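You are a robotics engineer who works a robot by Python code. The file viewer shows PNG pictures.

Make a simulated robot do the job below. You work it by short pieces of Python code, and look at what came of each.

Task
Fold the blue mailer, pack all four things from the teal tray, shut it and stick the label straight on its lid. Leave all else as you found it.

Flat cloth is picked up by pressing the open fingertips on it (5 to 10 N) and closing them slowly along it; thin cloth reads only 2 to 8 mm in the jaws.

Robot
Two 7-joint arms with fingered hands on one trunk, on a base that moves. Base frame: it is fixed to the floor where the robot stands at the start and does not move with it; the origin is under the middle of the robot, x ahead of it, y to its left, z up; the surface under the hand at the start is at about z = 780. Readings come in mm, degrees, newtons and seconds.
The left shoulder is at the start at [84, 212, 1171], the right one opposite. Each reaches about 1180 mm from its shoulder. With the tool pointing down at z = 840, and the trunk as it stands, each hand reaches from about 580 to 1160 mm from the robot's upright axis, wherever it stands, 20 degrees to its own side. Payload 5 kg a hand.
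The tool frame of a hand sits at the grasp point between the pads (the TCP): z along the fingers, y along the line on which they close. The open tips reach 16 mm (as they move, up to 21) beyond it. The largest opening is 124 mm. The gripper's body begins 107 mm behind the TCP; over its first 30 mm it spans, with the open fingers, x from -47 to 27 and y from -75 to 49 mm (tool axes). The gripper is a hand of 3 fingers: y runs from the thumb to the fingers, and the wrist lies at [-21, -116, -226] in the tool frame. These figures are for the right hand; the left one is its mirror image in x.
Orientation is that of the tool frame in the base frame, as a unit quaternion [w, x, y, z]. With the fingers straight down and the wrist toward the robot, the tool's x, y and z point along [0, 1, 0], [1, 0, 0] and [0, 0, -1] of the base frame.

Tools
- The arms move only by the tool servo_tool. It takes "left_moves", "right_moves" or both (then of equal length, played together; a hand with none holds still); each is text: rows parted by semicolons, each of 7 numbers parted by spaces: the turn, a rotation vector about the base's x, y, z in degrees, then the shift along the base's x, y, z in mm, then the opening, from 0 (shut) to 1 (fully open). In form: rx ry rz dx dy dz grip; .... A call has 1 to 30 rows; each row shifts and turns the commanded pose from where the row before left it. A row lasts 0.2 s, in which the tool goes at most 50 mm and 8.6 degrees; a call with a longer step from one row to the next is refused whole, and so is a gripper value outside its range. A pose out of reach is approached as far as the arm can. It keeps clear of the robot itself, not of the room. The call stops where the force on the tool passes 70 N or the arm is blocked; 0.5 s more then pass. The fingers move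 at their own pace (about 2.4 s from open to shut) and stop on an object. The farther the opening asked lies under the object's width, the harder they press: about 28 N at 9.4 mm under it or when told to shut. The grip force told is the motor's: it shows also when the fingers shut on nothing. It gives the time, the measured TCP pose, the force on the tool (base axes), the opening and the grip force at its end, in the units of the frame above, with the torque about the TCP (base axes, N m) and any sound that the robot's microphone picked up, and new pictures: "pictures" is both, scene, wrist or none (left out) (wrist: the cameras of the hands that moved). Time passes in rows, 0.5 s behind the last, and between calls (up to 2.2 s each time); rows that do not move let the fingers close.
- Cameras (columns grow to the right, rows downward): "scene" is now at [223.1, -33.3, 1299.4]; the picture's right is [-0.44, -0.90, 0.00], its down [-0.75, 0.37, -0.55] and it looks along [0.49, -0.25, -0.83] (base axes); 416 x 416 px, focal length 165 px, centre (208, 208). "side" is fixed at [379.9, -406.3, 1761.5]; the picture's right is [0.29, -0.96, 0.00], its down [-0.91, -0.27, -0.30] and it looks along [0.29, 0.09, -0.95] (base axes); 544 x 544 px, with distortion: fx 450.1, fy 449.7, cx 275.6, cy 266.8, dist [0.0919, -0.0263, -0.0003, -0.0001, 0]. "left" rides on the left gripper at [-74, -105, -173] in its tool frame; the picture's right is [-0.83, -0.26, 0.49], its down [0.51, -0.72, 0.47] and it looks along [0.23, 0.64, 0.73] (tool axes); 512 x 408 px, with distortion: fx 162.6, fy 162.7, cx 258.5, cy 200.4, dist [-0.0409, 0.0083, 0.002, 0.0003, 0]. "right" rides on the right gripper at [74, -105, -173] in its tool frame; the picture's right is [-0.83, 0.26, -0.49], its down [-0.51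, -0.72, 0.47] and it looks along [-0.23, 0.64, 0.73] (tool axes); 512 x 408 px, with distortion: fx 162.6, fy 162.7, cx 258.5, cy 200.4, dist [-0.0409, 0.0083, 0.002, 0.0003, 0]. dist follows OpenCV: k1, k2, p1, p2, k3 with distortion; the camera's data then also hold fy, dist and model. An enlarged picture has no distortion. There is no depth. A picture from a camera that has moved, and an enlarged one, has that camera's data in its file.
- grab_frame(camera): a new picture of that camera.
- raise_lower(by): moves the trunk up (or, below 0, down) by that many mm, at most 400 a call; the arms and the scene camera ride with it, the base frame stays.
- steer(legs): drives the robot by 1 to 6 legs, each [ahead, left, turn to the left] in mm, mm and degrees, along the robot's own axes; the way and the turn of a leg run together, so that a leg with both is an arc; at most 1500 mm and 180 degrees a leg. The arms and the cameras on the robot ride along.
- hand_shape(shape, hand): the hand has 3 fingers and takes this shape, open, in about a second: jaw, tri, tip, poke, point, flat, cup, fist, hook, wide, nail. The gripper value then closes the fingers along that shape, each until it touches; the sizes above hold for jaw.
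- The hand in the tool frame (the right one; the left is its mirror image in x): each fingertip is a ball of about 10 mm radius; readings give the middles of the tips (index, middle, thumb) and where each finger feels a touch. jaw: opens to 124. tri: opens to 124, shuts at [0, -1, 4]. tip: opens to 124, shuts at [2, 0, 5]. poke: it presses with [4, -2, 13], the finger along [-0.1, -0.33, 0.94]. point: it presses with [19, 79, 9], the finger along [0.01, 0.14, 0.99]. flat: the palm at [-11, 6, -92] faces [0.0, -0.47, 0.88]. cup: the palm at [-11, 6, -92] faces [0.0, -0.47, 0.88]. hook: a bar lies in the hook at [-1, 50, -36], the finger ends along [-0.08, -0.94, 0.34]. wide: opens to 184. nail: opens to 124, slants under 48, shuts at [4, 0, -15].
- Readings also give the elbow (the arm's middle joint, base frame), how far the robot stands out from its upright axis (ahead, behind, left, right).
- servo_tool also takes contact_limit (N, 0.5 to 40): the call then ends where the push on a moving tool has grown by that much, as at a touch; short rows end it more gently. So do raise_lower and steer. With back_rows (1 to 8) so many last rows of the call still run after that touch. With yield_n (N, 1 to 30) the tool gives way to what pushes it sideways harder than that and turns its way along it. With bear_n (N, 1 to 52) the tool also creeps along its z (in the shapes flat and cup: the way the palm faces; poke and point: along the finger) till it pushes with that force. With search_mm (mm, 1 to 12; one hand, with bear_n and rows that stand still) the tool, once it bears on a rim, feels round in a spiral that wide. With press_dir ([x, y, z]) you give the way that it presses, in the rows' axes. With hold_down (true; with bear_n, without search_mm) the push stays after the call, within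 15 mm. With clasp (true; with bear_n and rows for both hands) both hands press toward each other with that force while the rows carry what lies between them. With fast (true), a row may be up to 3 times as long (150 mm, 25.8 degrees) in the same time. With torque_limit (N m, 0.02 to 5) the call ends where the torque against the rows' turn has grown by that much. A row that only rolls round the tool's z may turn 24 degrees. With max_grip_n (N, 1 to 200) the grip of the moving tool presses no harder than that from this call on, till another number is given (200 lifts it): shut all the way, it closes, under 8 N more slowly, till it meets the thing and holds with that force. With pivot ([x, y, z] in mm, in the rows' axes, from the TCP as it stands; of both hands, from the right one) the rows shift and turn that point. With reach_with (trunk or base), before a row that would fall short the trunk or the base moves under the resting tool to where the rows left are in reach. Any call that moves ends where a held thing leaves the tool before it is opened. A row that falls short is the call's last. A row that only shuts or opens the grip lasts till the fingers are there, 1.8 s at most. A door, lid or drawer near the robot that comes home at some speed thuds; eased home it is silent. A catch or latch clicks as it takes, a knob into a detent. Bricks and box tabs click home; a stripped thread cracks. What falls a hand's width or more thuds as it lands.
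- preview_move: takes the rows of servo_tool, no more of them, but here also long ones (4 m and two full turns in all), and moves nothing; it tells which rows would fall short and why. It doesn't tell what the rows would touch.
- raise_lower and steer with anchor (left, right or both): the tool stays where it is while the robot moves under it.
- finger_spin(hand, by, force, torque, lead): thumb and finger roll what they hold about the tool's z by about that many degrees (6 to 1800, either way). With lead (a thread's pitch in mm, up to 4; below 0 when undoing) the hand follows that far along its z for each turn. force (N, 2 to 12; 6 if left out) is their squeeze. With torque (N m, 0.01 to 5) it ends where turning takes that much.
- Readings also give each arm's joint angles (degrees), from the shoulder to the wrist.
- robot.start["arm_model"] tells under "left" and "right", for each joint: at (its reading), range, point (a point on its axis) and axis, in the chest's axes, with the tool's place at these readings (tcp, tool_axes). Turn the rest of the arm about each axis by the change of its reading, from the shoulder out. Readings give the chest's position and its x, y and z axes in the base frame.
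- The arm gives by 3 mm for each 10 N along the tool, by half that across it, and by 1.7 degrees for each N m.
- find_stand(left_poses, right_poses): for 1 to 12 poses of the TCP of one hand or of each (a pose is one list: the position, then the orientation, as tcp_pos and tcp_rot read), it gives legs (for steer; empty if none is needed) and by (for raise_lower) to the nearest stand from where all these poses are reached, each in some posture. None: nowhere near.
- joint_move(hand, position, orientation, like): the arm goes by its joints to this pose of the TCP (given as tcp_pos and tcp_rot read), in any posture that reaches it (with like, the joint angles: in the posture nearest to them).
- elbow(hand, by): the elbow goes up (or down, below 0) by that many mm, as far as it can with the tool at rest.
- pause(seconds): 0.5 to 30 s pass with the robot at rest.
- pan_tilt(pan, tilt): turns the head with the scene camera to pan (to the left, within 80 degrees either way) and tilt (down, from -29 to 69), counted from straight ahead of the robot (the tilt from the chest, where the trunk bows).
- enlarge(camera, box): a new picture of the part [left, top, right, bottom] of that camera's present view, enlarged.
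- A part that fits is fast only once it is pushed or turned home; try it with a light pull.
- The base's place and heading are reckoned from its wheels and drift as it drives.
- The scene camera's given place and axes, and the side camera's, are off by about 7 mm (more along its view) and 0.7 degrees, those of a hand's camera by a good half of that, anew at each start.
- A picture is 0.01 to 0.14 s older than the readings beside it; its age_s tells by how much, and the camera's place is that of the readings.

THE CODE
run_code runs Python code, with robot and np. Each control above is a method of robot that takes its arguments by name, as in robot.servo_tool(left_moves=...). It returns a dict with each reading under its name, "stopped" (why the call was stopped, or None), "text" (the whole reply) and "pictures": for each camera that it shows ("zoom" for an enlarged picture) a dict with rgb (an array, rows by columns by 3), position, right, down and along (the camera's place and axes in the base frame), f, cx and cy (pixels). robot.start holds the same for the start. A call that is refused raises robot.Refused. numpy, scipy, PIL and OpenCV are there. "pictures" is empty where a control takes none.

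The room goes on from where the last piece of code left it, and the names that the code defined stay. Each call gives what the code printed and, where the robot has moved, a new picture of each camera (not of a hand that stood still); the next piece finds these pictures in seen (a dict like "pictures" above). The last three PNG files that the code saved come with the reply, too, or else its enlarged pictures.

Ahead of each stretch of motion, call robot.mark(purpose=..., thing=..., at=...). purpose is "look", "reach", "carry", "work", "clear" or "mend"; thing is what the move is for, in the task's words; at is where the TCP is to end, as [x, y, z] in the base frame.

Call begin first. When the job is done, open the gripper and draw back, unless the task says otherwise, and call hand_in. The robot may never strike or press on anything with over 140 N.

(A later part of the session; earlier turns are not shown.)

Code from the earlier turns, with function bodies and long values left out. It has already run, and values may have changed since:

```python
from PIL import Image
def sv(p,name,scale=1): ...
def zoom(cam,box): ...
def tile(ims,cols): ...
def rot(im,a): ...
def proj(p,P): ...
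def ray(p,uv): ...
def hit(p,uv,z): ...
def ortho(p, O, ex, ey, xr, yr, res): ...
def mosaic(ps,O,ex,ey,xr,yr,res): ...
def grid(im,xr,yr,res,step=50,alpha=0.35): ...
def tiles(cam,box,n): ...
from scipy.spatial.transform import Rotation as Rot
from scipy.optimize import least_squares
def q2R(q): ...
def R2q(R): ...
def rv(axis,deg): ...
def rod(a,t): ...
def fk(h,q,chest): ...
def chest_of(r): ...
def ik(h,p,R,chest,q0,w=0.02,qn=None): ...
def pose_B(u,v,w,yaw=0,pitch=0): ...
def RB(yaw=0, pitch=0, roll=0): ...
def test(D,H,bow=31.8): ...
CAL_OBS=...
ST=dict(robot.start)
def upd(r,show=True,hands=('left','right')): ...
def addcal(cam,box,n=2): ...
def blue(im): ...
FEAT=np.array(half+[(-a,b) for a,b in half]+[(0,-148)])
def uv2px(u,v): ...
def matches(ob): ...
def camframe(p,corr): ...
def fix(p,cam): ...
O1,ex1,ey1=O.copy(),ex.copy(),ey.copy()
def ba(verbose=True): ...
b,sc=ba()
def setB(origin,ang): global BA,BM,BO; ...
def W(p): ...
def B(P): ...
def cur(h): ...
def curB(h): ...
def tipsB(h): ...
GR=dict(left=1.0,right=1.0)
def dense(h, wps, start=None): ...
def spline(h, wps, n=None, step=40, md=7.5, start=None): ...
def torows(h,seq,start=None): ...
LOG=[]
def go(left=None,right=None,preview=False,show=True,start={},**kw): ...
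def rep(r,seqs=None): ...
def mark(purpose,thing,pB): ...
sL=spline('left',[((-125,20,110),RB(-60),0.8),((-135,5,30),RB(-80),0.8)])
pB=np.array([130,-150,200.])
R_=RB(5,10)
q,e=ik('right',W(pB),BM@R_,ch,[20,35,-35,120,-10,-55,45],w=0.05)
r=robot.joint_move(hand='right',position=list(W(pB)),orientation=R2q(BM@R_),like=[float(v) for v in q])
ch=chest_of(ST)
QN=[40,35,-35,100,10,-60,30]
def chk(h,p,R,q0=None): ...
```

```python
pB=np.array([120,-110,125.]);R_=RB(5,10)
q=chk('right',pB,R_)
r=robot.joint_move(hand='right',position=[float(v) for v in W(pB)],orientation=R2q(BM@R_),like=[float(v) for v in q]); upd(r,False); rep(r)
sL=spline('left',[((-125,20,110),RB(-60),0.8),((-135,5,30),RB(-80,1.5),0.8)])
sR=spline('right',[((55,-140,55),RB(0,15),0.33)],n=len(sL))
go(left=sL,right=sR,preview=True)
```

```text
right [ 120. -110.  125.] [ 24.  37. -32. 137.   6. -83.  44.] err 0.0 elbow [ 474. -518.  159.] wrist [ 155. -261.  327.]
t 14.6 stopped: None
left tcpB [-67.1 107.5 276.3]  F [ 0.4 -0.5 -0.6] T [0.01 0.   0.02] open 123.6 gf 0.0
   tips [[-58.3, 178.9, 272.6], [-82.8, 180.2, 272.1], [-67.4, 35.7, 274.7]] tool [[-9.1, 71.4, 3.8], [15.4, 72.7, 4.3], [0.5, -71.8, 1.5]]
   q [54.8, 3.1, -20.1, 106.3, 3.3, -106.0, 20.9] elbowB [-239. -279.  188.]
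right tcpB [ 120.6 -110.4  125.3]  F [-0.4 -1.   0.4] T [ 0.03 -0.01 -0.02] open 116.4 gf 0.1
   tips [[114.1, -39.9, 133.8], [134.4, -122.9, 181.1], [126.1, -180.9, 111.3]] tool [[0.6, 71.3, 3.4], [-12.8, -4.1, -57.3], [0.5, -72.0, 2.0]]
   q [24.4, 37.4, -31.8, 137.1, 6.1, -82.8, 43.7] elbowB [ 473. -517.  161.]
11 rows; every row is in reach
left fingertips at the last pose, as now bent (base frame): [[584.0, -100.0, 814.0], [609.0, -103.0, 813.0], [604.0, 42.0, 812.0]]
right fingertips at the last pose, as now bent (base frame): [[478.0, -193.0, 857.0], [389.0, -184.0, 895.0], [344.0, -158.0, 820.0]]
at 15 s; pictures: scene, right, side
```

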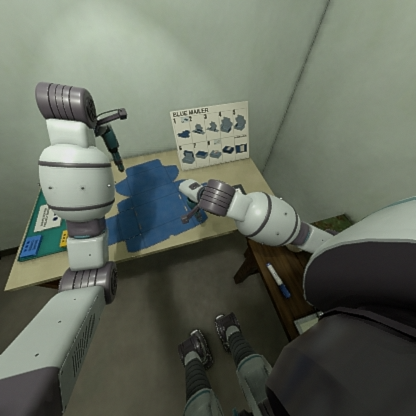

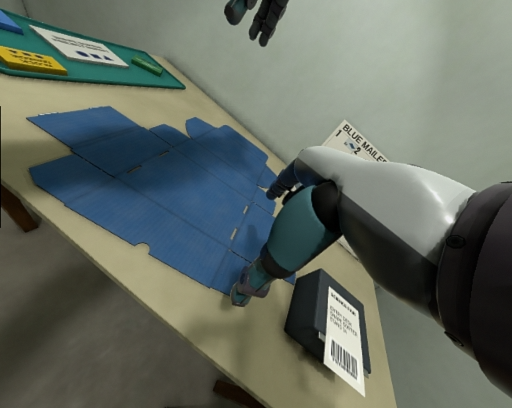

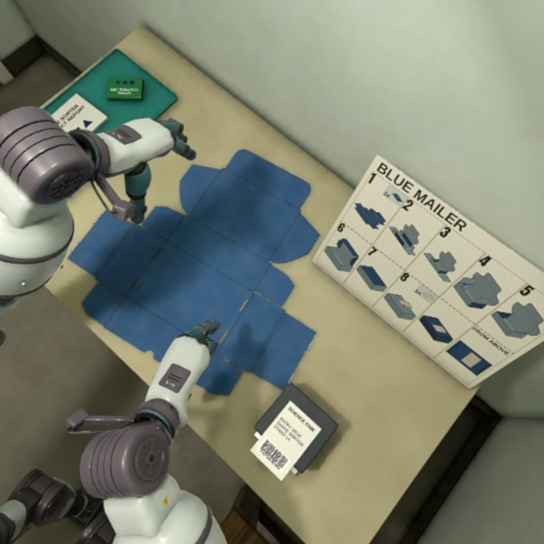

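```python
T=addcal('right',[20,95,275,305],3); CAL_OBS[-1]['ep']=1; CAL_OBS[-1]['m'],_=matches(CAL_OBS[-1])
TRAYV=[('right',zoom('right',[0,15,100,90])),('right',zoom('right',[95,35,195,100])),('scene',zoom('scene',[15,185,85,265])),('left',zoom('left',[155,255,235,380]))]
DISPV=[('right',zoom('right',[270,255,400,405])),('side',zoom('side',[245,375,355,485]))]
Image.fromarray(tile([p['rgb'] for c,p in TRAYV],2)).save('a.png')
r=go(left=sL,right=sR)
Image.fromarray(tile([zoom('right',[200,150,320,300])['rgb'],DISPV[0][1]['rgb']],2)).save('b.png')
```

```text
t 29.3 stopped: None
  | left joints allow a turn about the tool's z of: [150.0, -160.0]
  | right joints allow a turn about the tool's z of: [110.0, -310.0]
left tcpB [-135.3    6.5   29.4] err [-0.3  1.5 -0.6] 0.2deg F [-0.3  0.7 -0.6] T [-0.03 -0.02 -0.02] open 97.5 gf 0.0
   tips [[-75.7, 9.2, 26.2], [-80.6, 31.5, 26.1], [-195.2, -4.1, 25.2]] tool [[-7.6, 59.0, 4.8], [15.2, 58.0, 4.9], [-0.2, -61.0, 2.5]]
   q [40.8, 26.2, -24.4, 95.2, 64.8, -82.6, -52.7] elbowB [-422. -396.  158.]
right tcpB [  52.6 -137.5   54.8] err [-2.4  2.5 -0.2] 0.5deg F [ 0.5 -0.2 -0.7] T [0.03 0.01 0.  ] open 40.4 gf 0.0
   tips [[48.0, -111.3, 76.9], [65.6, -156.4, 109.0], [49.8, -171.7, 62.5]] tool [[4.4, 31.1, -14.5], [-12.8, -4.1, -57.3], [3.0, -31.0, -16.4]]
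   q [17.0, 29.1, -41.1, 132.7, -17.6, -77.3, 50.4] elbowB [ 408. -569.  114.]
at 29 s; pictures: scene, right, left, side, a.png, b.png
```

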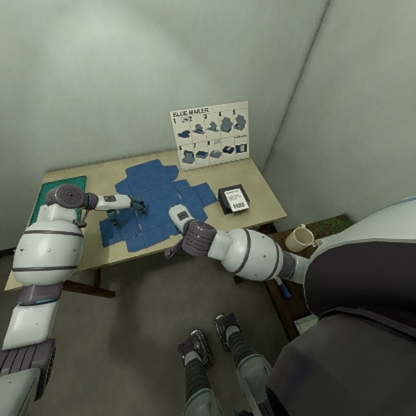

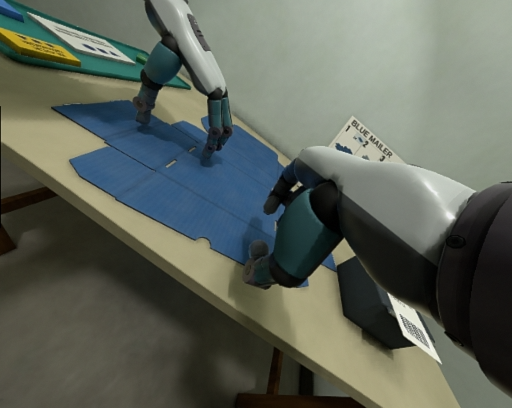

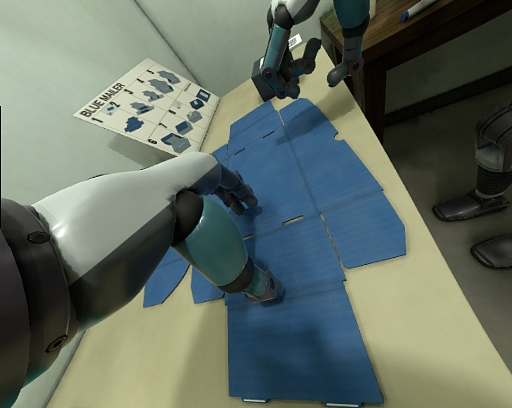

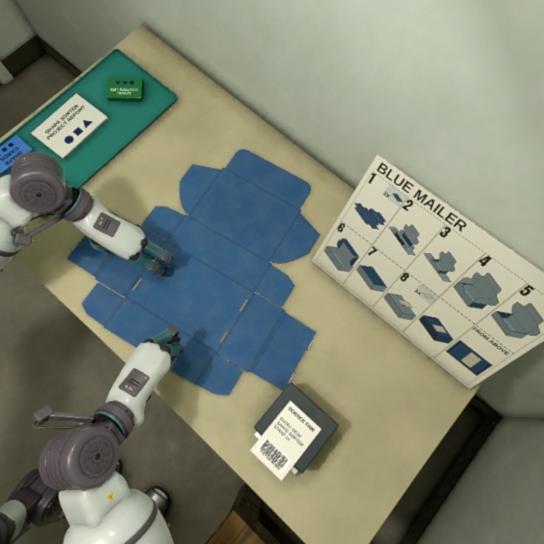

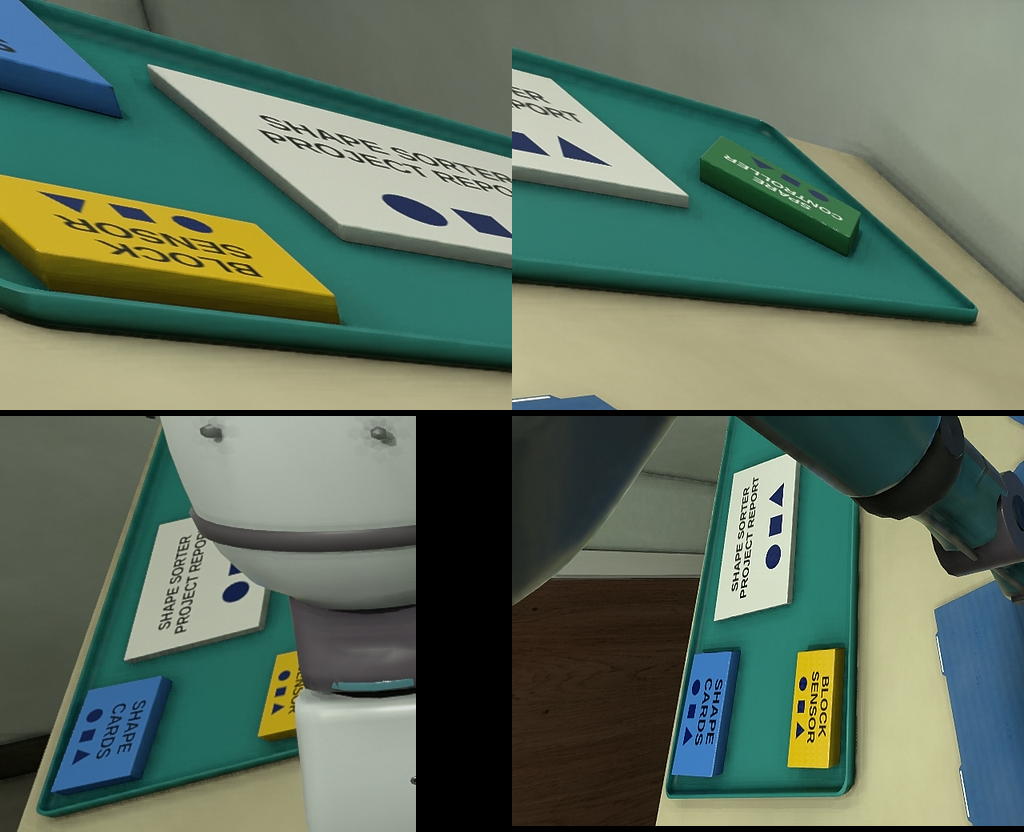

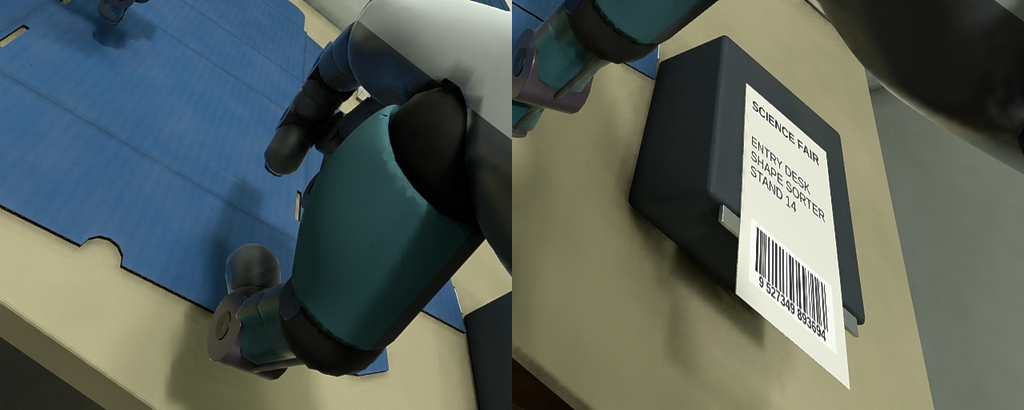

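```python
z=zoom('left',[255,10,380,110]); sv(z,'a.png',2)
zf=fix(z,'left')
tp=tipsB('right'); print(proj(zf,np.array([W(t) for t in tp]))*2)
im=ortho(zf,W([tp[2][0],0,0]),BM[:,1],np.array([0,0,1.]),(-230,-70),(30,170),0.2)
Image.fromarray(grid(im,(-230,-70),(30,170),0.2,10,0.2)).save('b.png')
for cam,box in [('left',[135,90,415,408]),('right',[45,95,310,295])]:
    addcal(cam,box,3); CAL_OBS[-1]['ep']=1; CAL_OBS[-1]['m'],_=matches(CAL_OBS[-1]); print(len(CAL_OBS[-1]['m']))
b,sc=ba()
r=robot.grab_frame(camera='side'); print(r['text'][:300])
```

```text
[[317.92359175 682.77288139]
 [466.6833309  322.49611749]
 [629.08719436 562.49506462]]
11
11
side 0.15
scene 0.32
left 0.3
right 0.34
left 0.22
right 0.79
scene 0.36
right 2.42
left 0.32
right 0.44
blank [ 7.49  2.79 -0.25  3.64] sd [0.34 0.32 0.06 1.37 0.08 0.09] scale% [-0.86 -0.71] drift [0.14 0.58 0.03]
side [ 1.79  0.62  3.46 -0.01  0.2   0.22]
scene [-5.38  0.21  2.48 -0.46  0.13  0.04]
left [ 0.34 -1.58  3.29  0.4  -0.08  0.29]
right [ 1.4   0.96  2.83 -0.09 -0.02 -0.38]
taken
at 29 s; pictures: a.png, b.png
```

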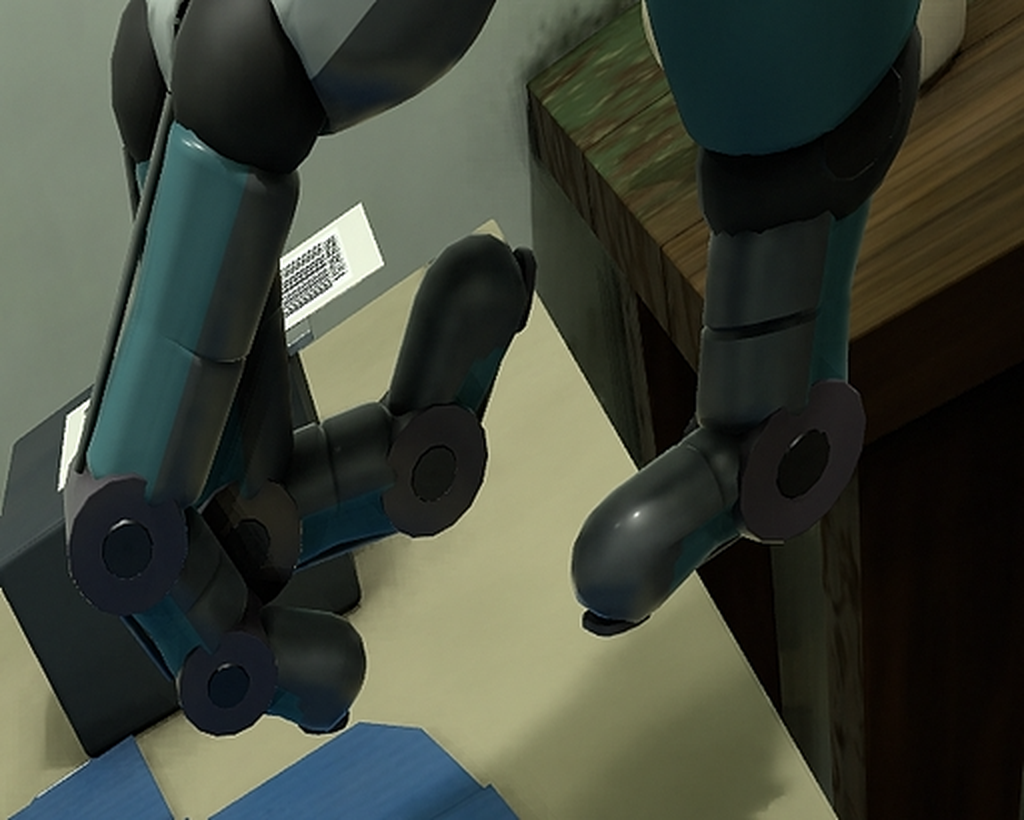

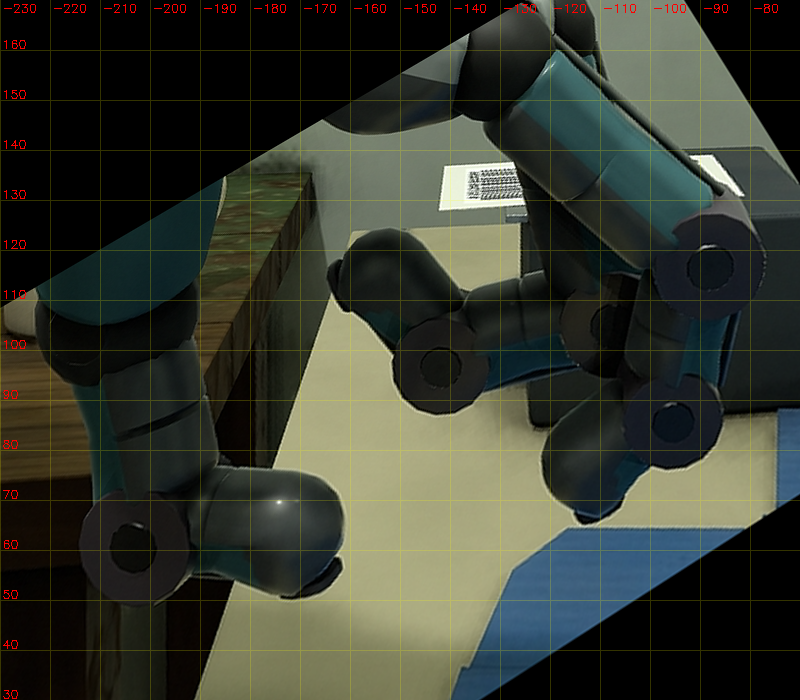

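```python
mark('work','blue mailer (hold its floor down)',(-135,6,12))
r=go(left=dense('left',[((-135.3,6.5,3),None,None,5)]),contact_limit=9)
print(r['text'])
```

```text
t 31.2 stopped: stopped in row 6 (left hand): the force on the tool changed by as much as was asked; the commanded pose now lies on the row's line, as far along as the tool got
  | left_touch: [-, -, [-4.6, -68.4, 14.1]]
  | left joints allow a turn about the tool's z of: [150.0, -160.0]
  | stopped in row 6 (left hand): the force on the tool changed by as much as was asked; the commanded pose now lies on the row's line, as far along as the tool got
left tcpB [-135.9    7.    11.2] err [-0.6  0.5  8.2] 0.8deg F [-0.   0.5  0.5] T [-0.01  0.11  0.04] open 97.7 gf 0.0
   tips [[-76.4, 10.1, 7.3], [-81.5, 32.3, 7.2], [-195.2, -4.2, 7.7]] tool [[-7.6, 59.0, 4.8], [15.2, 58.0, 4.9], [-0.4, -60.4, 2.5]]
   q [40.4, 25.9, -25.0, 93.9, 63.9, -81.4, -53.5] elbowB [-420. -397.  155.]
clock: 31.2
left_tcp_pos: [600.2, -28.7, 797.6]
left_tcp_rot: [0.008, 0.999, -0.037, 0.0]
left_wrist_force: [0.5, -0.1, 0.5]
left_ft_torque: [0.11, -0.02, 0.04]
left_opening: 97.7
left_gripper_force: 0.0
left_shape: jaw
left_fingertips: [[-7.6, 59.0, 4.8], [15.2, 58.0, 4.9], [-0.4, -60.4, 2.5]]
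left_touch: [-, -, [-4.6, -68.4, 14.1]]
left_joint angles: [40.4, 25.9, -25.0, 93.9, 63.9, -81.4, -53.5]
left_elbow: [280.3, 347.6, 941.3]
right_tcp_pos: [412.5, -174.7, 841.0]
right_tcp_rot: [0.104, 0.782, 0.609, 0.082]
right_wrist_force: [0.1, 0.9, -0.2]
right_ft_torque: [-0.03, -0.05, 0.01]
right_opening: 40.4
right_gripper_force: 0.1
right_shape: nail
right_fingertips: [[4.4, 31.1, -14.5], [-12.8, -4.1, -57.3], [3.0, -31.0, -16.4]]
right_joint angles: [17.0, 29.1, -41.1, 132.7, -17.5, -77.3, 50.3]
right_elbow: [-94.7, -412.6, 900.8]
left joints allow a turn about the tool's z of: [150.0, -160.0]
trunk travel left (down, up): [-516.0, 48.0]
robot x, y, heading: [-58.1, 13.7, -14.3]
stands out: [707.0, 260.0, 498.0, 516.0]
chest position: [-36.6, 9.0, 1336.0]
chest axes: [[0.9265, -0.2366, -0.2925], [0.2474, 0.9689, 0.0001], [0.2834, -0.0724, 0.9563]]
head pan, tilt: [-26.4, 56.5]
stopped in row 6 (left hand): the force on the tool changed by as much as was asked; the commanded pose now lies on the row's line, as far along as the tool got
at 31 s; pictures: scene, left, side
```

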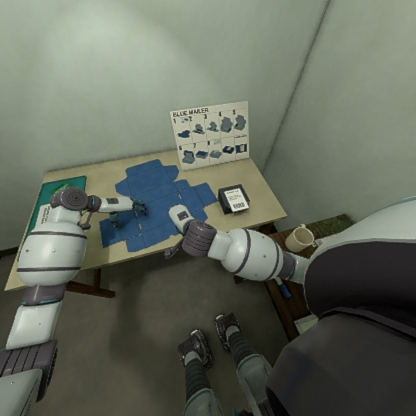

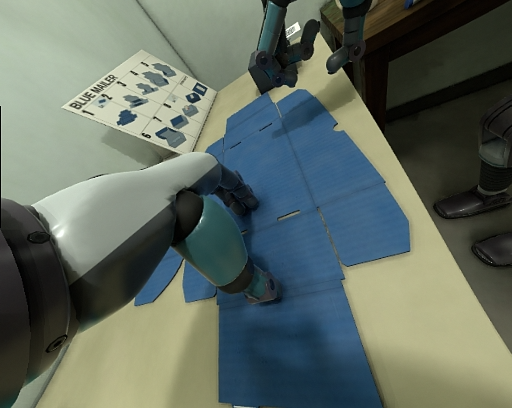

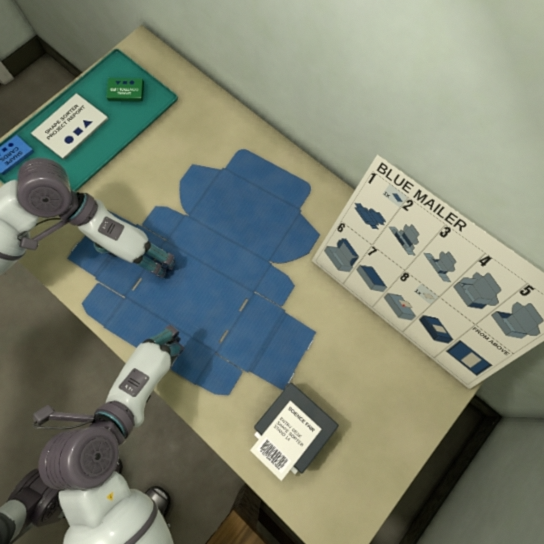

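```python
r=robot.servo_tool(left_moves='0 0 0 0 0 0 0.8; 0 0 0 0 0 0 0.8; 0 0 0 0 0 0 0.8',bear_n=14,hold_down=True); upd(r,False); rep(r,['left'])
ZPRI=[782.2,0.3]
for i,ob in enumerate(CAL_OBS): print(i,ob['cam'],[(m[0],round(float(m[2]),1),round(float(m[3]),1)) for m in ob['m']] if i>=7 else '')
b,sc=ba()
```

```text
t 32.3 stopped: None
  | left_mean force: [0.62, -0.45, 11.61]
  | left_touch: [-, [10.7, 59.9, 16.7], [-4.1, -69.8, 14.1]]
  | right_mean force: [0.07, -0.01, -0.12]
  | left joints allow a turn about the tool's z of: [150.0, -150.0]
left tcpB [-135.     6.4   11.1]  F [-0.1  0.2 15.6] T [ 0.03  0.18 -0.03] open 99.1 gf 0.1
   tips [[-75.5, 9.4, 7.0], [-79.5, 32.6, 6.9], [-195.1, -4.5, 6.1]] tool [[-7.6, 59.0, 4.8], [15.9, 59.2, 5.1], [-0.1, -61.1, 4.1]]
   q [40.3, 25.9, -25.2, 93.9, 63.5, -81.2, -53.5] elbowB [-421. -399.  156.]
0 side 
1 scene 
2 left 
3 right 
4 left 
5 right 
6 scene 
7 right [(7, 6.5, 6.0), (8, 5.5, 5.5), (12, 6.5, 8.5), (13, 7.0, 9.5), (15, 4.5, 5.5), (17, 4.5, 5.0), (25, -0.8, 10.5), (26, 1.0, 9.5), (27, 1.5, 10.5), (28, 1.0, 9.5), (30, 2.5, 10.5), (31, 2.5, 12.5), (32, 4.0, 11.5), (33, 4.5, 12.5), (37, 1.5, 7.5), (38, 0.0, -17.0), (39, -1.5, 9.0)]
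8 left [(0, 8.5, 3.3), (2, 8.5, 4.5), (3, 8.5, 4.5), (5, 6.3, 5.5), (6, 6.5, 5.5), (7, 7.0, 5.0), (8, 6.5, 5.5), (18, 7.0, 5.5), (20, 6.5, 1.8), (27, 5.0, 7.5), (31, 4.5, 9.5)]
9 right [(12, 10.5, 17.5), (13, 12.0, 20.0), (17, 7.5, 7.5), (25, -2.8, 17.0), (26, 0.5, 16.0), (27, 1.0, 18.0), (28, 0.5, 16.0), (30, 2.0, 20.0), (37, 2.5, 10.5), (38, -3.0, 16.5), (39, -3.0, 14.0)]
side 0.17
scene 0.33
left 0.27
right 0.37
left 0.22
right 0.7
scene 0.3
right 0.81
left 0.41
right 3.25
blank [ 7.9   3.32 -0.11  0.29] sd [0.33 0.29 0.05 0.3  0.08 0.1 ] scale% [-0.87 -0.65] drift [0.45 0.7  0.01]
side [ 1.32  0.62  6.15 -0.02  0.26  0.07]
scene [-4.9   1.92  5.9  -0.4   0.09 -0.06]
left [ 1.9  -0.37  6.07  0.34 -0.12  0.16]
right [ 0.32  1.96  5.05 -0.04  0.02 -0.47]
at 32 s; pictures: scene, side
```

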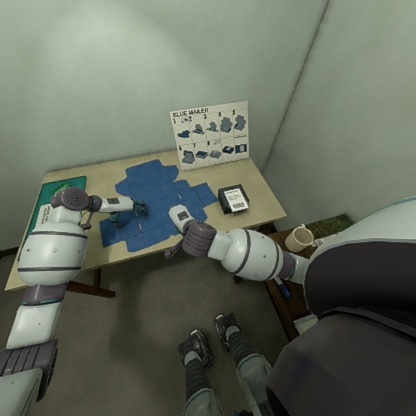

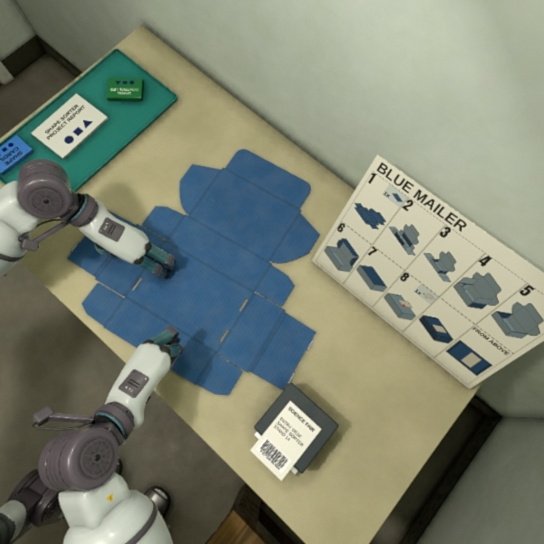

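```python
setB(O1+ex1*b[0]+ey1*b[1]+np.array([0,0,b[3]]),-14.4+b[2]); print(BO,BA)
def tcp_for(tipB,R,tip_tool): return np.asarray(tipB,float)-R@np.asarray(tip_tool,float)
TH=np.array([3.0,-33.5,-16.4])
R_=RB(0,4)
p1=tcp_for((50,-169,18),R_,TH); print(p1)
mark('reach','blue mailer front wall',tcp_for((50,-169,10),R_,TH))
r=go(right=spline('right',[(p1,R_,0.365)],step=15))
TH=np.array(ST['right_fingertips'][2])
p,R=curB('right')
r=go(right=dense('right',[(p+[0,0,-14],None,None,2.0)]),contact_limit=3)
z=zoom('left',[275,25,385,125]); z2=zoom('right',[215,215,295,295])
Image.fromarray(tile([z['rgb'],z2['rgb']],2)).save('a.png')
```

```text
[ 562.48959438 -159.6152142   782.28646588] -14.510281979769855
[  53.         -134.43759815    3.97679145]
t 34.2 stopped: None
  | left_touch: [-, [11.0, 59.9, 15.9], [-4.9, -69.5, 13.7]]
  | right joints allow a turn about the tool's z of: [100.0, -290.0]
right tcpB [  52.  -134.     3.9] err [-1.   0.4 -0.1] 0.4deg F [0.1 0.2 1. ] T [-0.02  0.01  0.02] open 44.4 gf 0.0
   tips [[47.9, -103.0, 21.3], [64.5, -142.3, 60.8], [49.1, -168.2, 18.3]] tool [[4.2, 32.2, -15.1], [-12.8, -4.1, -57.3], [2.7, -33.1, -16.8]]
   q [20.2, 27.1, -40.1, 125.2, -7.1, -80.7, 48.0] elbowB [ 392. -550.  114.]
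t 36.1 stopped: stopped in row 7 (right hand): the force on the tool changed by as much as was asked; the commanded pose now lies on the row's line, as far along as the tool got
  | left_touch: [-, [10.7, 60.0, 16.3], [-4.6, -70.1, 14.2]]
  | right_touch: [[7.6, 27.9, -3.7], -, -]
  | right joints allow a turn about the tool's z of: [100.0, -290.0]
  | stopped in row 7 (right hand): the force on the tool changed by as much as was asked; the commanded pose now lies on the row's line, as far along as the tool got
right tcpB [  53.2 -133.2   -5.2] err [1.1 0.8 4.9] 0.1deg F [-0.1  0.4  1. ] T [0.05 0.   0.  ] open 45.7 gf 0.0
   tips [[50.7, -102.5, 12.1], [65.7, -141.6, 51.7], [49.3, -168.4, 9.2]] tool [[2.6, 31.9, -15.0], [-12.8, -4.1, -57.3], [3.6, -34.1, -16.9]]
   q [19.8, 27.1, -40.1, 124.2, -7.5, -79.4, 48.2] elbowB [ 391. -551.  111.]
at 36 s; pictures: scene, right, side, a.png
```

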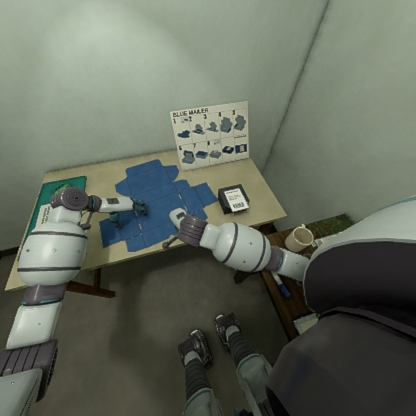

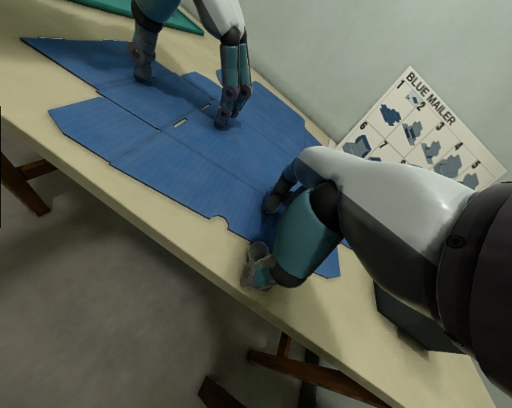

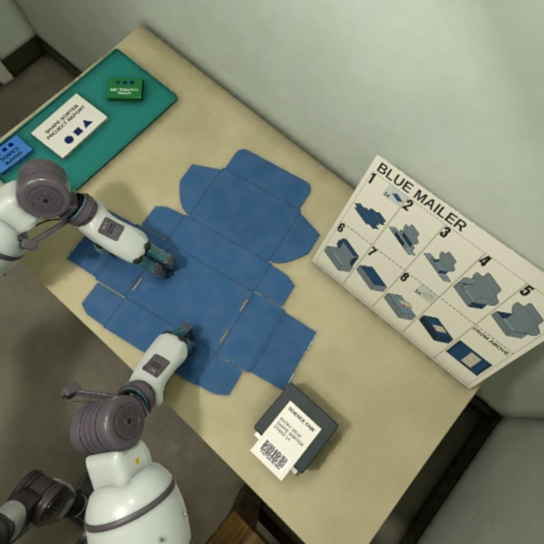

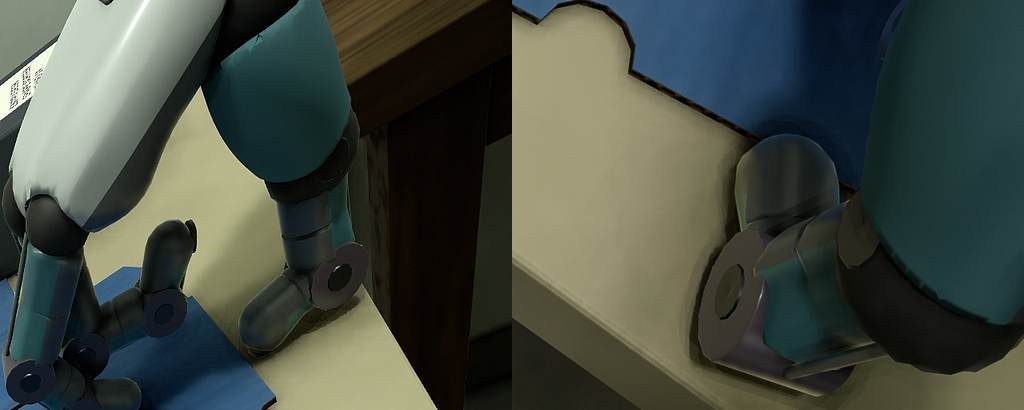

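```python
mark('work','blue mailer front wall',(53,-125,-4))
TH=np.array(ST['right_fingertips'][2]); R_=RB(0,6.5)
r=go(right=dense('right',[(tcp_for((49.3,-167.5,7.6),R_,TH),R_,None,2.0)]))
def touchB(h):
    import re
    for l in ST['text'].split('\n'):
        if l.startswith(h+'_touch'):
            p,R=curB(h); return [ (p+R@np.array([float(v) for v in m.split(',')])).round(1) for m in re.findall(r'\[(-?[\d.]+, -?[\d.]+, -?[\d.]+)\]',l)]
print(touchB('right'))
```

```text
t 37.0 stopped: None
  | left_touch: [-, [11.5, 60.6, 16.0], [-5.2, -68.4, 14.3]]
  | right_touch: [-, -, [2.5, -35.0, -5.3]]
  | right joints allow a turn about the tool's z of: [110.0, -290.0]
right tcpB [  51.8 -132.3   -4.6] err [-1.1 -0.6  0.7] 0.7deg F [ 0.  -0.4  1. ] T [-0.08  0.01 -0.01] open 45.8 gf 0.0
   tips [[48.4, -100.8, 14.1], [65.0, -142.4, 51.9], [48.5, -168.1, 8.6]] tool [[3.3, 33.4, -15.2], [-12.8, -4.1, -57.3], [3.6, -34.1, -16.9]]
   q [18.9, 27.5, -40.3, 124.6, -9.3, -77.1, 48.9] elbowB [ 397. -560.  115.]
[array([  49.5, -167.7,   -3. ])]
at 37 s; pictures: scene, side
```

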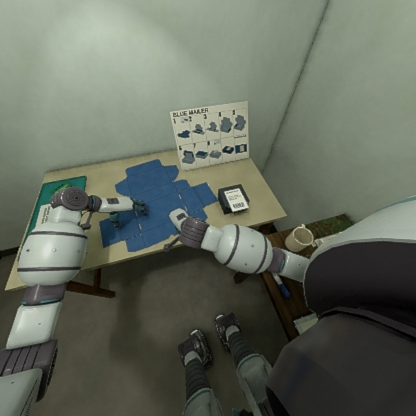

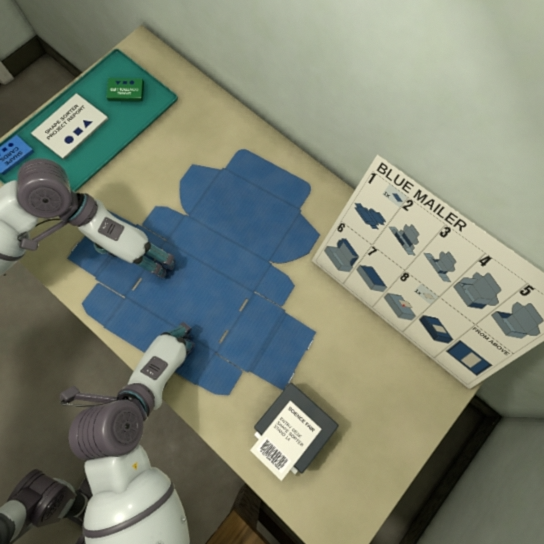

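```python
p,R=curB('right')
r=go(right=dense('right',[(p+[0,14,-0.3],None,None,2.0)]),contact_limit=4)
print(touchB('right'))
z=zoom('left',[300,70,360,120]); z2=zoom('right',[215,215,295,295])
Image.fromarray(tile([z['rgb'],z2['rgb']],2)).save('a.png')
```

```text
t 38.4 stopped: stopped in row 5 (right hand): the force on the tool changed by as much as was asked; the commanded pose now lies on the row's line, as far along as the tool got
  | left_touch: [-, [10.5, 60.8, 16.1], [-4.5, -68.6, 14.2]]
  | right_touch: [-, -, [0.5, -28.1, -6.5]]
  | right joints allow a turn about the tool's z of: [110.0, -290.0]
  | stopped in row 5 (right hand): the force on the tool changed by as much as was asked; the commanded pose now lies on the row's line, as far along as the tool got
right tcpB [  52.4 -128.3   -4.5] err [ 0.6 -9.9  0.4] 0.0deg F [-0.6 -1.1 -0.2] T [0.01 0.01 0.  ] open 44.8 gf 0.2
   tips [[49.2, -98.3, 13.9], [65.6, -138.3, 52.0], [49.7, -162.6, 9.0]] tool [[3.1, 31.8, -15.1], [-12.8, -4.1, -57.3], [3.0, -32.7, -17.0]]
   q [19.3, 27.4, -40.1, 124.2, -9.0, -77.1, 48.6] elbowB [ 398. -559.  116.]
[array([  52.1, -156.9,   -1. ])]
at 38 s; pictures: scene, right, side, a.png
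```

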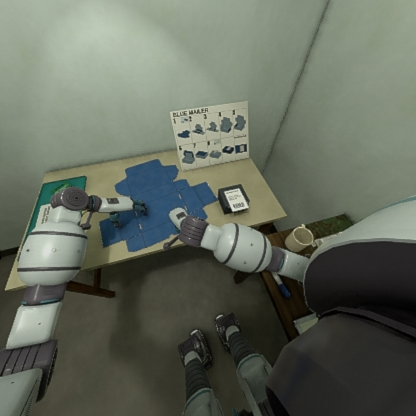

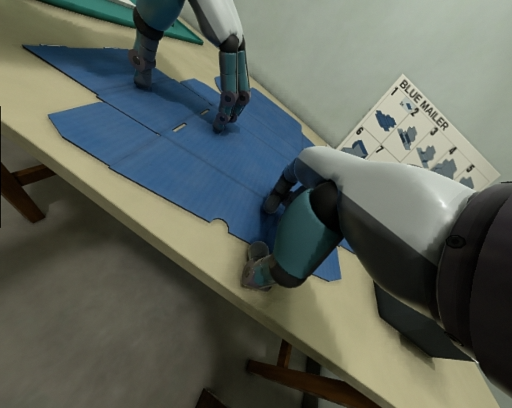

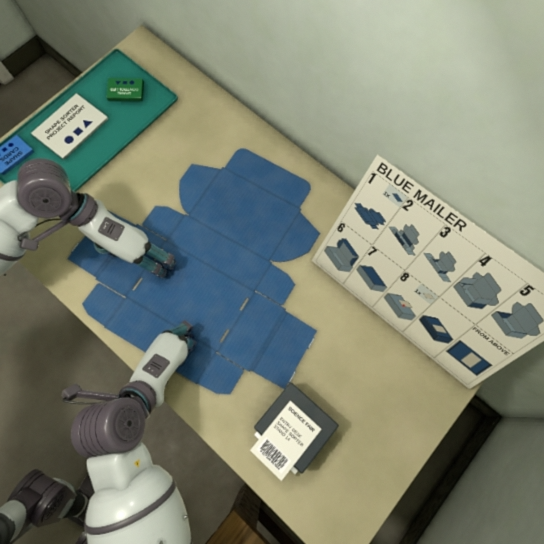

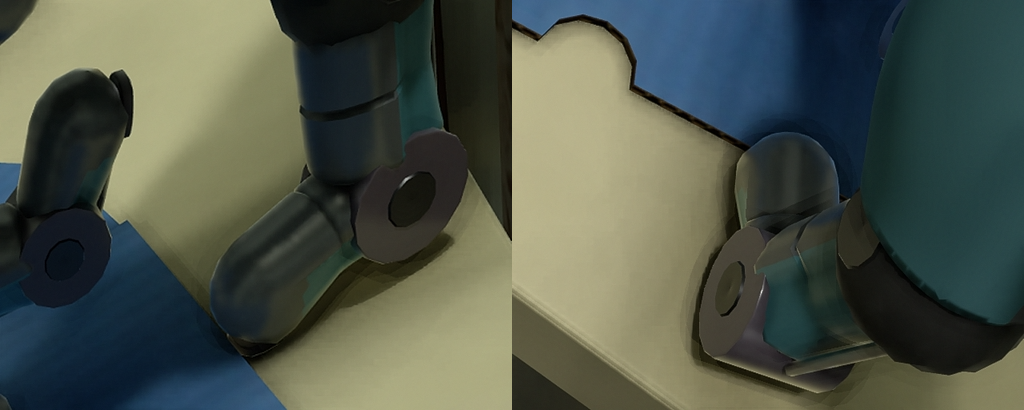

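```python
mark('mend','blue mailer front wall',(52,-122,18))
p,R=curB('right')
r=go(right=dense('right',[(p+[0,-1,12],RB(0,8),None,12),(p+[0,6,24],RB(0,10),0.56,6),(None,None,None,5)]))
def sideview(cam,box,u,vr,wr,res=0.2,name='a.png'):
    z=fix(zoom(cam,box),cam)
    im=ortho(z,W([u,0,0]),BM[:,1],np.array([0,0,1.]),vr,wr,res)
    Image.fromarray(grid(im,vr,wr,res,10,0.2)).save(name)
sideview('left',[265,20,385,125],tipsB('right')[2][0],(-220,-50),(-10,110))
```

```text
t 40.2 stopped: None
  | left_touch: [-, [9.7, 61.2, 16.5], [-5.0, -68.8, 13.8]]
  | right joints allow a turn about the tool's z of: [110.0, -300.0]
right tcpB [  52.  -119.7   18. ] err [-0.4  2.6 -1.5] 0.5deg F [-0.  -0.3  0.3] T [ 0.01 -0.02  0.  ] open 66.8 gf 0.0
   tips [[52.5, -75.9, 23.7], [64.4, -133.8, 73.8], [51.6, -162.5, 11.0]] tool [[-0.3, 44.1, 2.1], [-12.8, -4.1, -57.3], [0.3, -43.4, -0.6]]
   q [19.2, 27.1, -40.1, 126.2, -12.6, -77.1, 48.9] elbowB [ 395. -557.  114.]
at 40 s; pictures: scene, right, side, a.png
```

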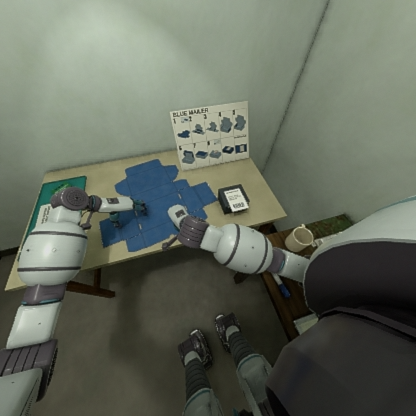

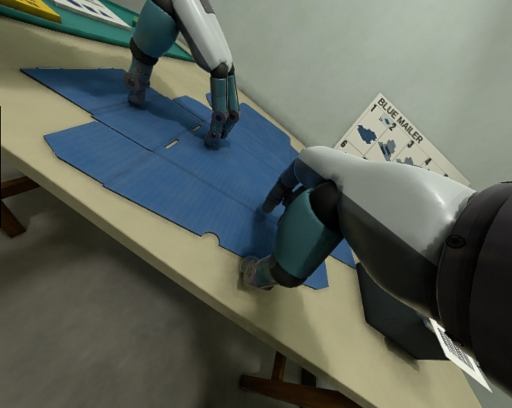

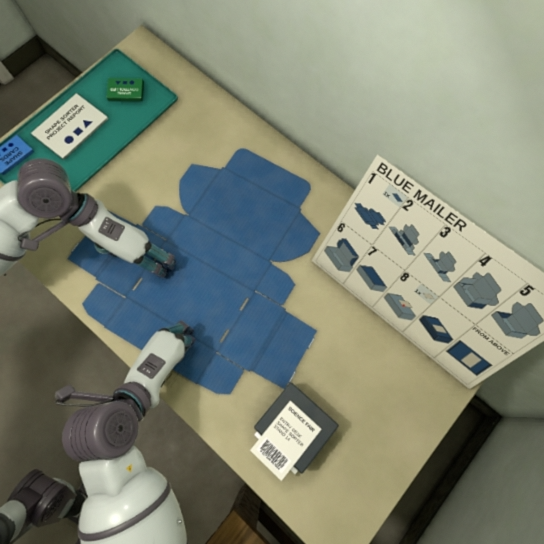

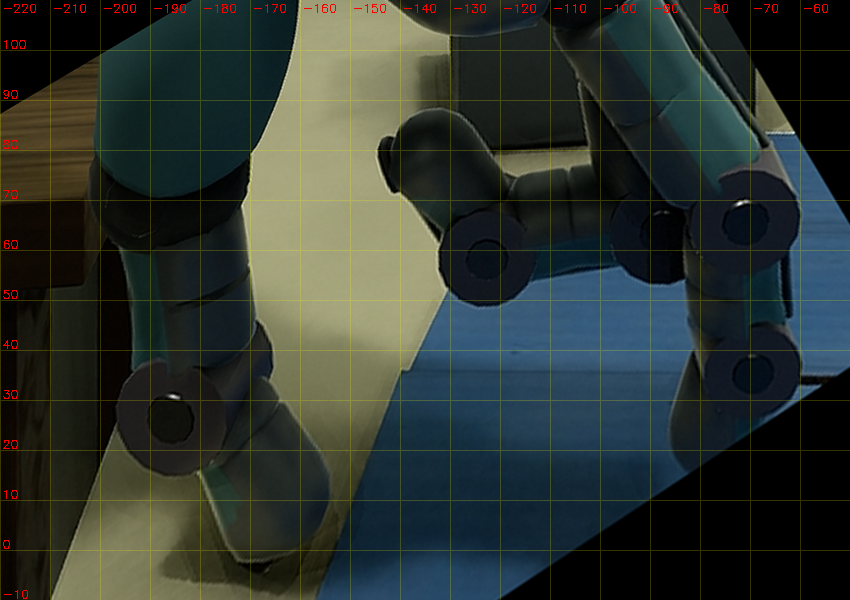

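```python
r=robot.servo_tool(left_moves='0 0 0 0 0 0 0.8; 0 0 0 0 0 0 0.8; 0 0 0 0 0 0 0.8',bear_n=24,hold_down=True); upd(r,False); rep(r,['left'])
R_=RB(0,14)
r=go(right=dense('right',[(tcp_for((50,-166,16),R_,(2,-38,-9)),R_,0.46,5),(None,None,None,5)]))
sideview('left',[275,45,375,135],tipsB('right')[2][0],(-210,-70),(-10,80),0.15)
def blankpose(cam,box,ids=None,n=2,w=0):
    T=[fix(p,cam) for p in tiles(cam,box,n)]
    ob=dict(tiles=T,O=W([0,0,w]),ex=BM[:,0],ey=BM[:,1]); m,im=matches(ob)
    m=[k for k in m if ids is None or k[0] in ids]
    F=np.array([FEAT[k[0]] for k in m]); Q=F+np.array([[k[2],k[3]] for k in m]); F=F*(1+sc/100)
    def f(x): 
        c,s=np.cos(np.radians(x[2])),np.sin(np.radians(x[2])); return (F@np.array([[c,s],[-s,c]])+x[:2]-Q).ravel()
    s=least_squares(f,np.zeros(3),loss='cauchy',f_scale=0.7); print(cam,'blank du,dv,dang',s.x.round(2),'n',len(m),'med',np.median(abs(s.fun)).round(2)); return s.x,im
x,im=blankpose('side',[55,135,335,415],n=3)
```

```text
t 41.1 stopped: None
  | left_mean force: [0.68, 0.86, 20.76]
  | left_touch: [-, [10.8, 60.7, 16.2], [-5.0, -69.4, 13.8]]
  | right_mean force: [0.76, 0.36, 2.56]
  | right_touch: [-, -, [5.5, -49.2, 14.0]]
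  | left joints allow a turn about the tool's z of: [150.0, -120.0]
left tcpB [-136.     3.7   14.6]  F [-1.7 -0.5 24.7] T [-0.01  0.37  0.05] open 97.0 gf 0.1
   tips [[-76.5, 6.8, 10.8], [-81.3, 30.4, 11.1], [-195.6, -6.6, 11.0]] tool [[-7.6, 59.0, 4.8], [16.5, 58.5, 4.8], [0.5, -60.6, 2.6]]
   q [40.2, 25.9, -25.2, 93.8, 63.5, -80.8, -53.6] elbowB [-419. -401.  161.]
t 43.0 stopped: None
  | left_touch: [-, [10.3, 60.5, 16.6], [-5.2, -69.1, 13.9]]
  | right joints allow a turn about the tool's z of: [110.0, -310.0]
right tcpB [  51.5 -126.5   15.5] err [-0.5  0.4 -0.9] 0.4deg F [-0.6 -0.2  0.8] T [-0.01  0.03  0.  ] open 57.2 gf 0.0
   tips [[49.8, -91.7, 31.9], [64.3, -144.6, 70.0], [50.8, -166.3, 14.6]] tool [[1.6, 37.8, -7.3], [-12.8, -4.1, -57.3], [0.9, -38.8, -9.0]]
   q [16.6, 27.9, -40.8, 126.6, -17.7, -72.5, 51.1] elbowB [ 401. -577.  115.]
side blank du,dv,dang [0.13 1.63 0.4 ] n 34 med 0.12
at 43 s; pictures: scene, right, side, a.png
```

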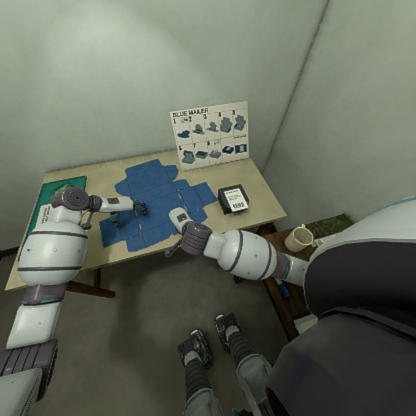

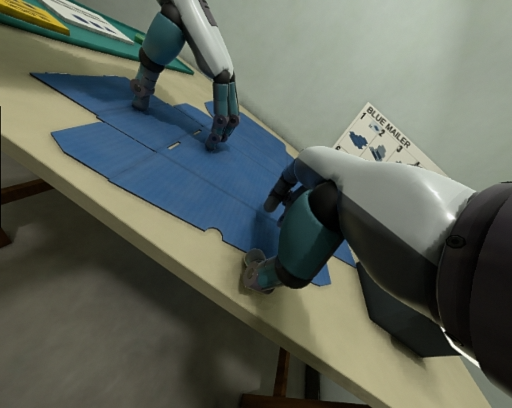

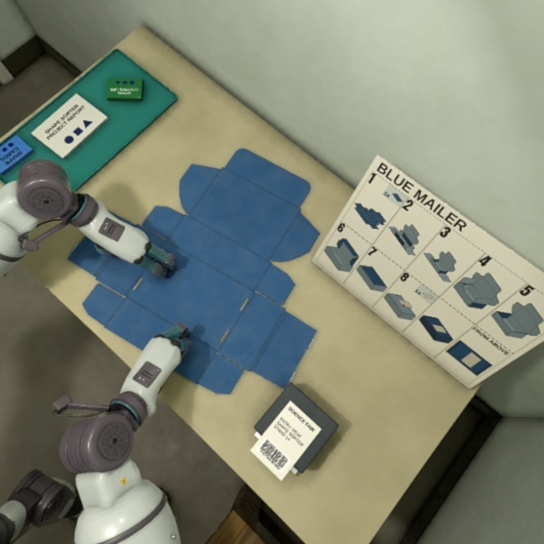

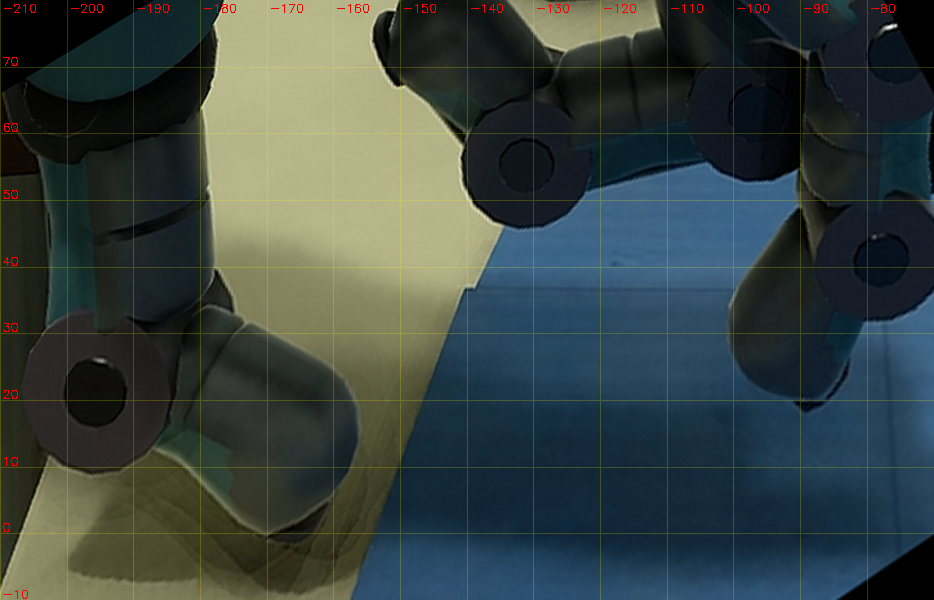

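```python
mark('work','blue mailer front wall',(52,-118,9))
p,R=curB('right')
r=go(right=dense('right',[(p+[0,0,-10],None,None,1.5)]),contact_limit=3); print(touchB('right'))
p,R=curB('right')
r=go(right=dense('right',[(p+[0,2,-1.2],None,None,2.0),(p+[0,14,-1.2],None,None,2.0)]),contact_limit=6); print(touchB('right'))
z=zoom('left',[305,75,355,120]); z2=zoom('right',[215,215,295,295])
Image.fromarray(tile([z['rgb'],z2['rgb']],2)).save('a.png')
```

```text
t 44.8 stopped: stopped in row 6 (right hand): the force on the tool changed by as much as was asked; the commanded pose now lies on the row's line, as far along as the tool got
  | left_touch: [-, [9.4, 59.2, 16.3], [-5.0, -69.3, 13.9]]
  | right_touch: [-, -, [-4.2, -35.4, 3.0]]
  | right joints allow a turn about the tool's z of: [120.0, -300.0]
  | stopped in row 6 (right hand): the force on the tool changed by as much as was asked; the commanded pose now lies on the row's line, as far along as the tool got
right tcpB [  52.2 -127.8   10.1] err [ 0.6 -1.3  4.6] 0.0deg F [0.9 0.1 1.6] T [-0.08 -0.03 -0.02] open 57.2 gf 0.0
   tips [[50.4, -93.0, 26.5], [65.0, -145.9, 64.6], [51.4, -167.6, 9.2]] tool [[1.6, 37.8, -7.3], [-12.8, -4.1, -57.3], [0.9, -38.8, -9.0]]
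   q [16.4, 27.8, -40.8, 126.0, -18.0, -71.9, 51.3] elbowB [ 400. -580.  115.]
[array([  56.5, -161.3,   -1.6])]
t 46.8 stopped: stopped in row 8 (right hand): the force on the tool changed by as much as was asked; the commanded pose now lies on the row's line, as far along as the tool got
  | left_touch: [-, [9.4, 60.3, 15.6], [-5.4, -69.4, 14.2]]
  | right_touch: [-, -, [-3.7, -35.8, 4.2]]
  | right joints allow a turn about the tool's z of: [120.0, -300.0]
  | stopped in row 8 (right hand): the force on the tool changed by as much as was asked; the commanded pose now lies on the row's line, as far along as the tool got
right tcpB [  51.1 -118.8   10.7] err [-1.1 -5.   1.8] 0.3deg F [ 1.  -2.5  2.8] T [-0.09 -0.02 -0.02] open 57.3 gf 0.1
   tips [[49.4, -83.9, 27.0], [63.9, -136.7, 65.3], [50.3, -158.6, 10.0]] tool [[1.6, 37.8, -7.3], [-12.8, -4.1, -57.3], [0.9, -38.8, -9.0]]
   q [17.2, 27.4, -40.5, 125.3, -17.1, -71.9, 50.8] elbowB [ 397. -572.  113.]
[array([  54.9, -152.5,   -2.1])]
at 47 s; pictures: scene, right, side, a.png
```

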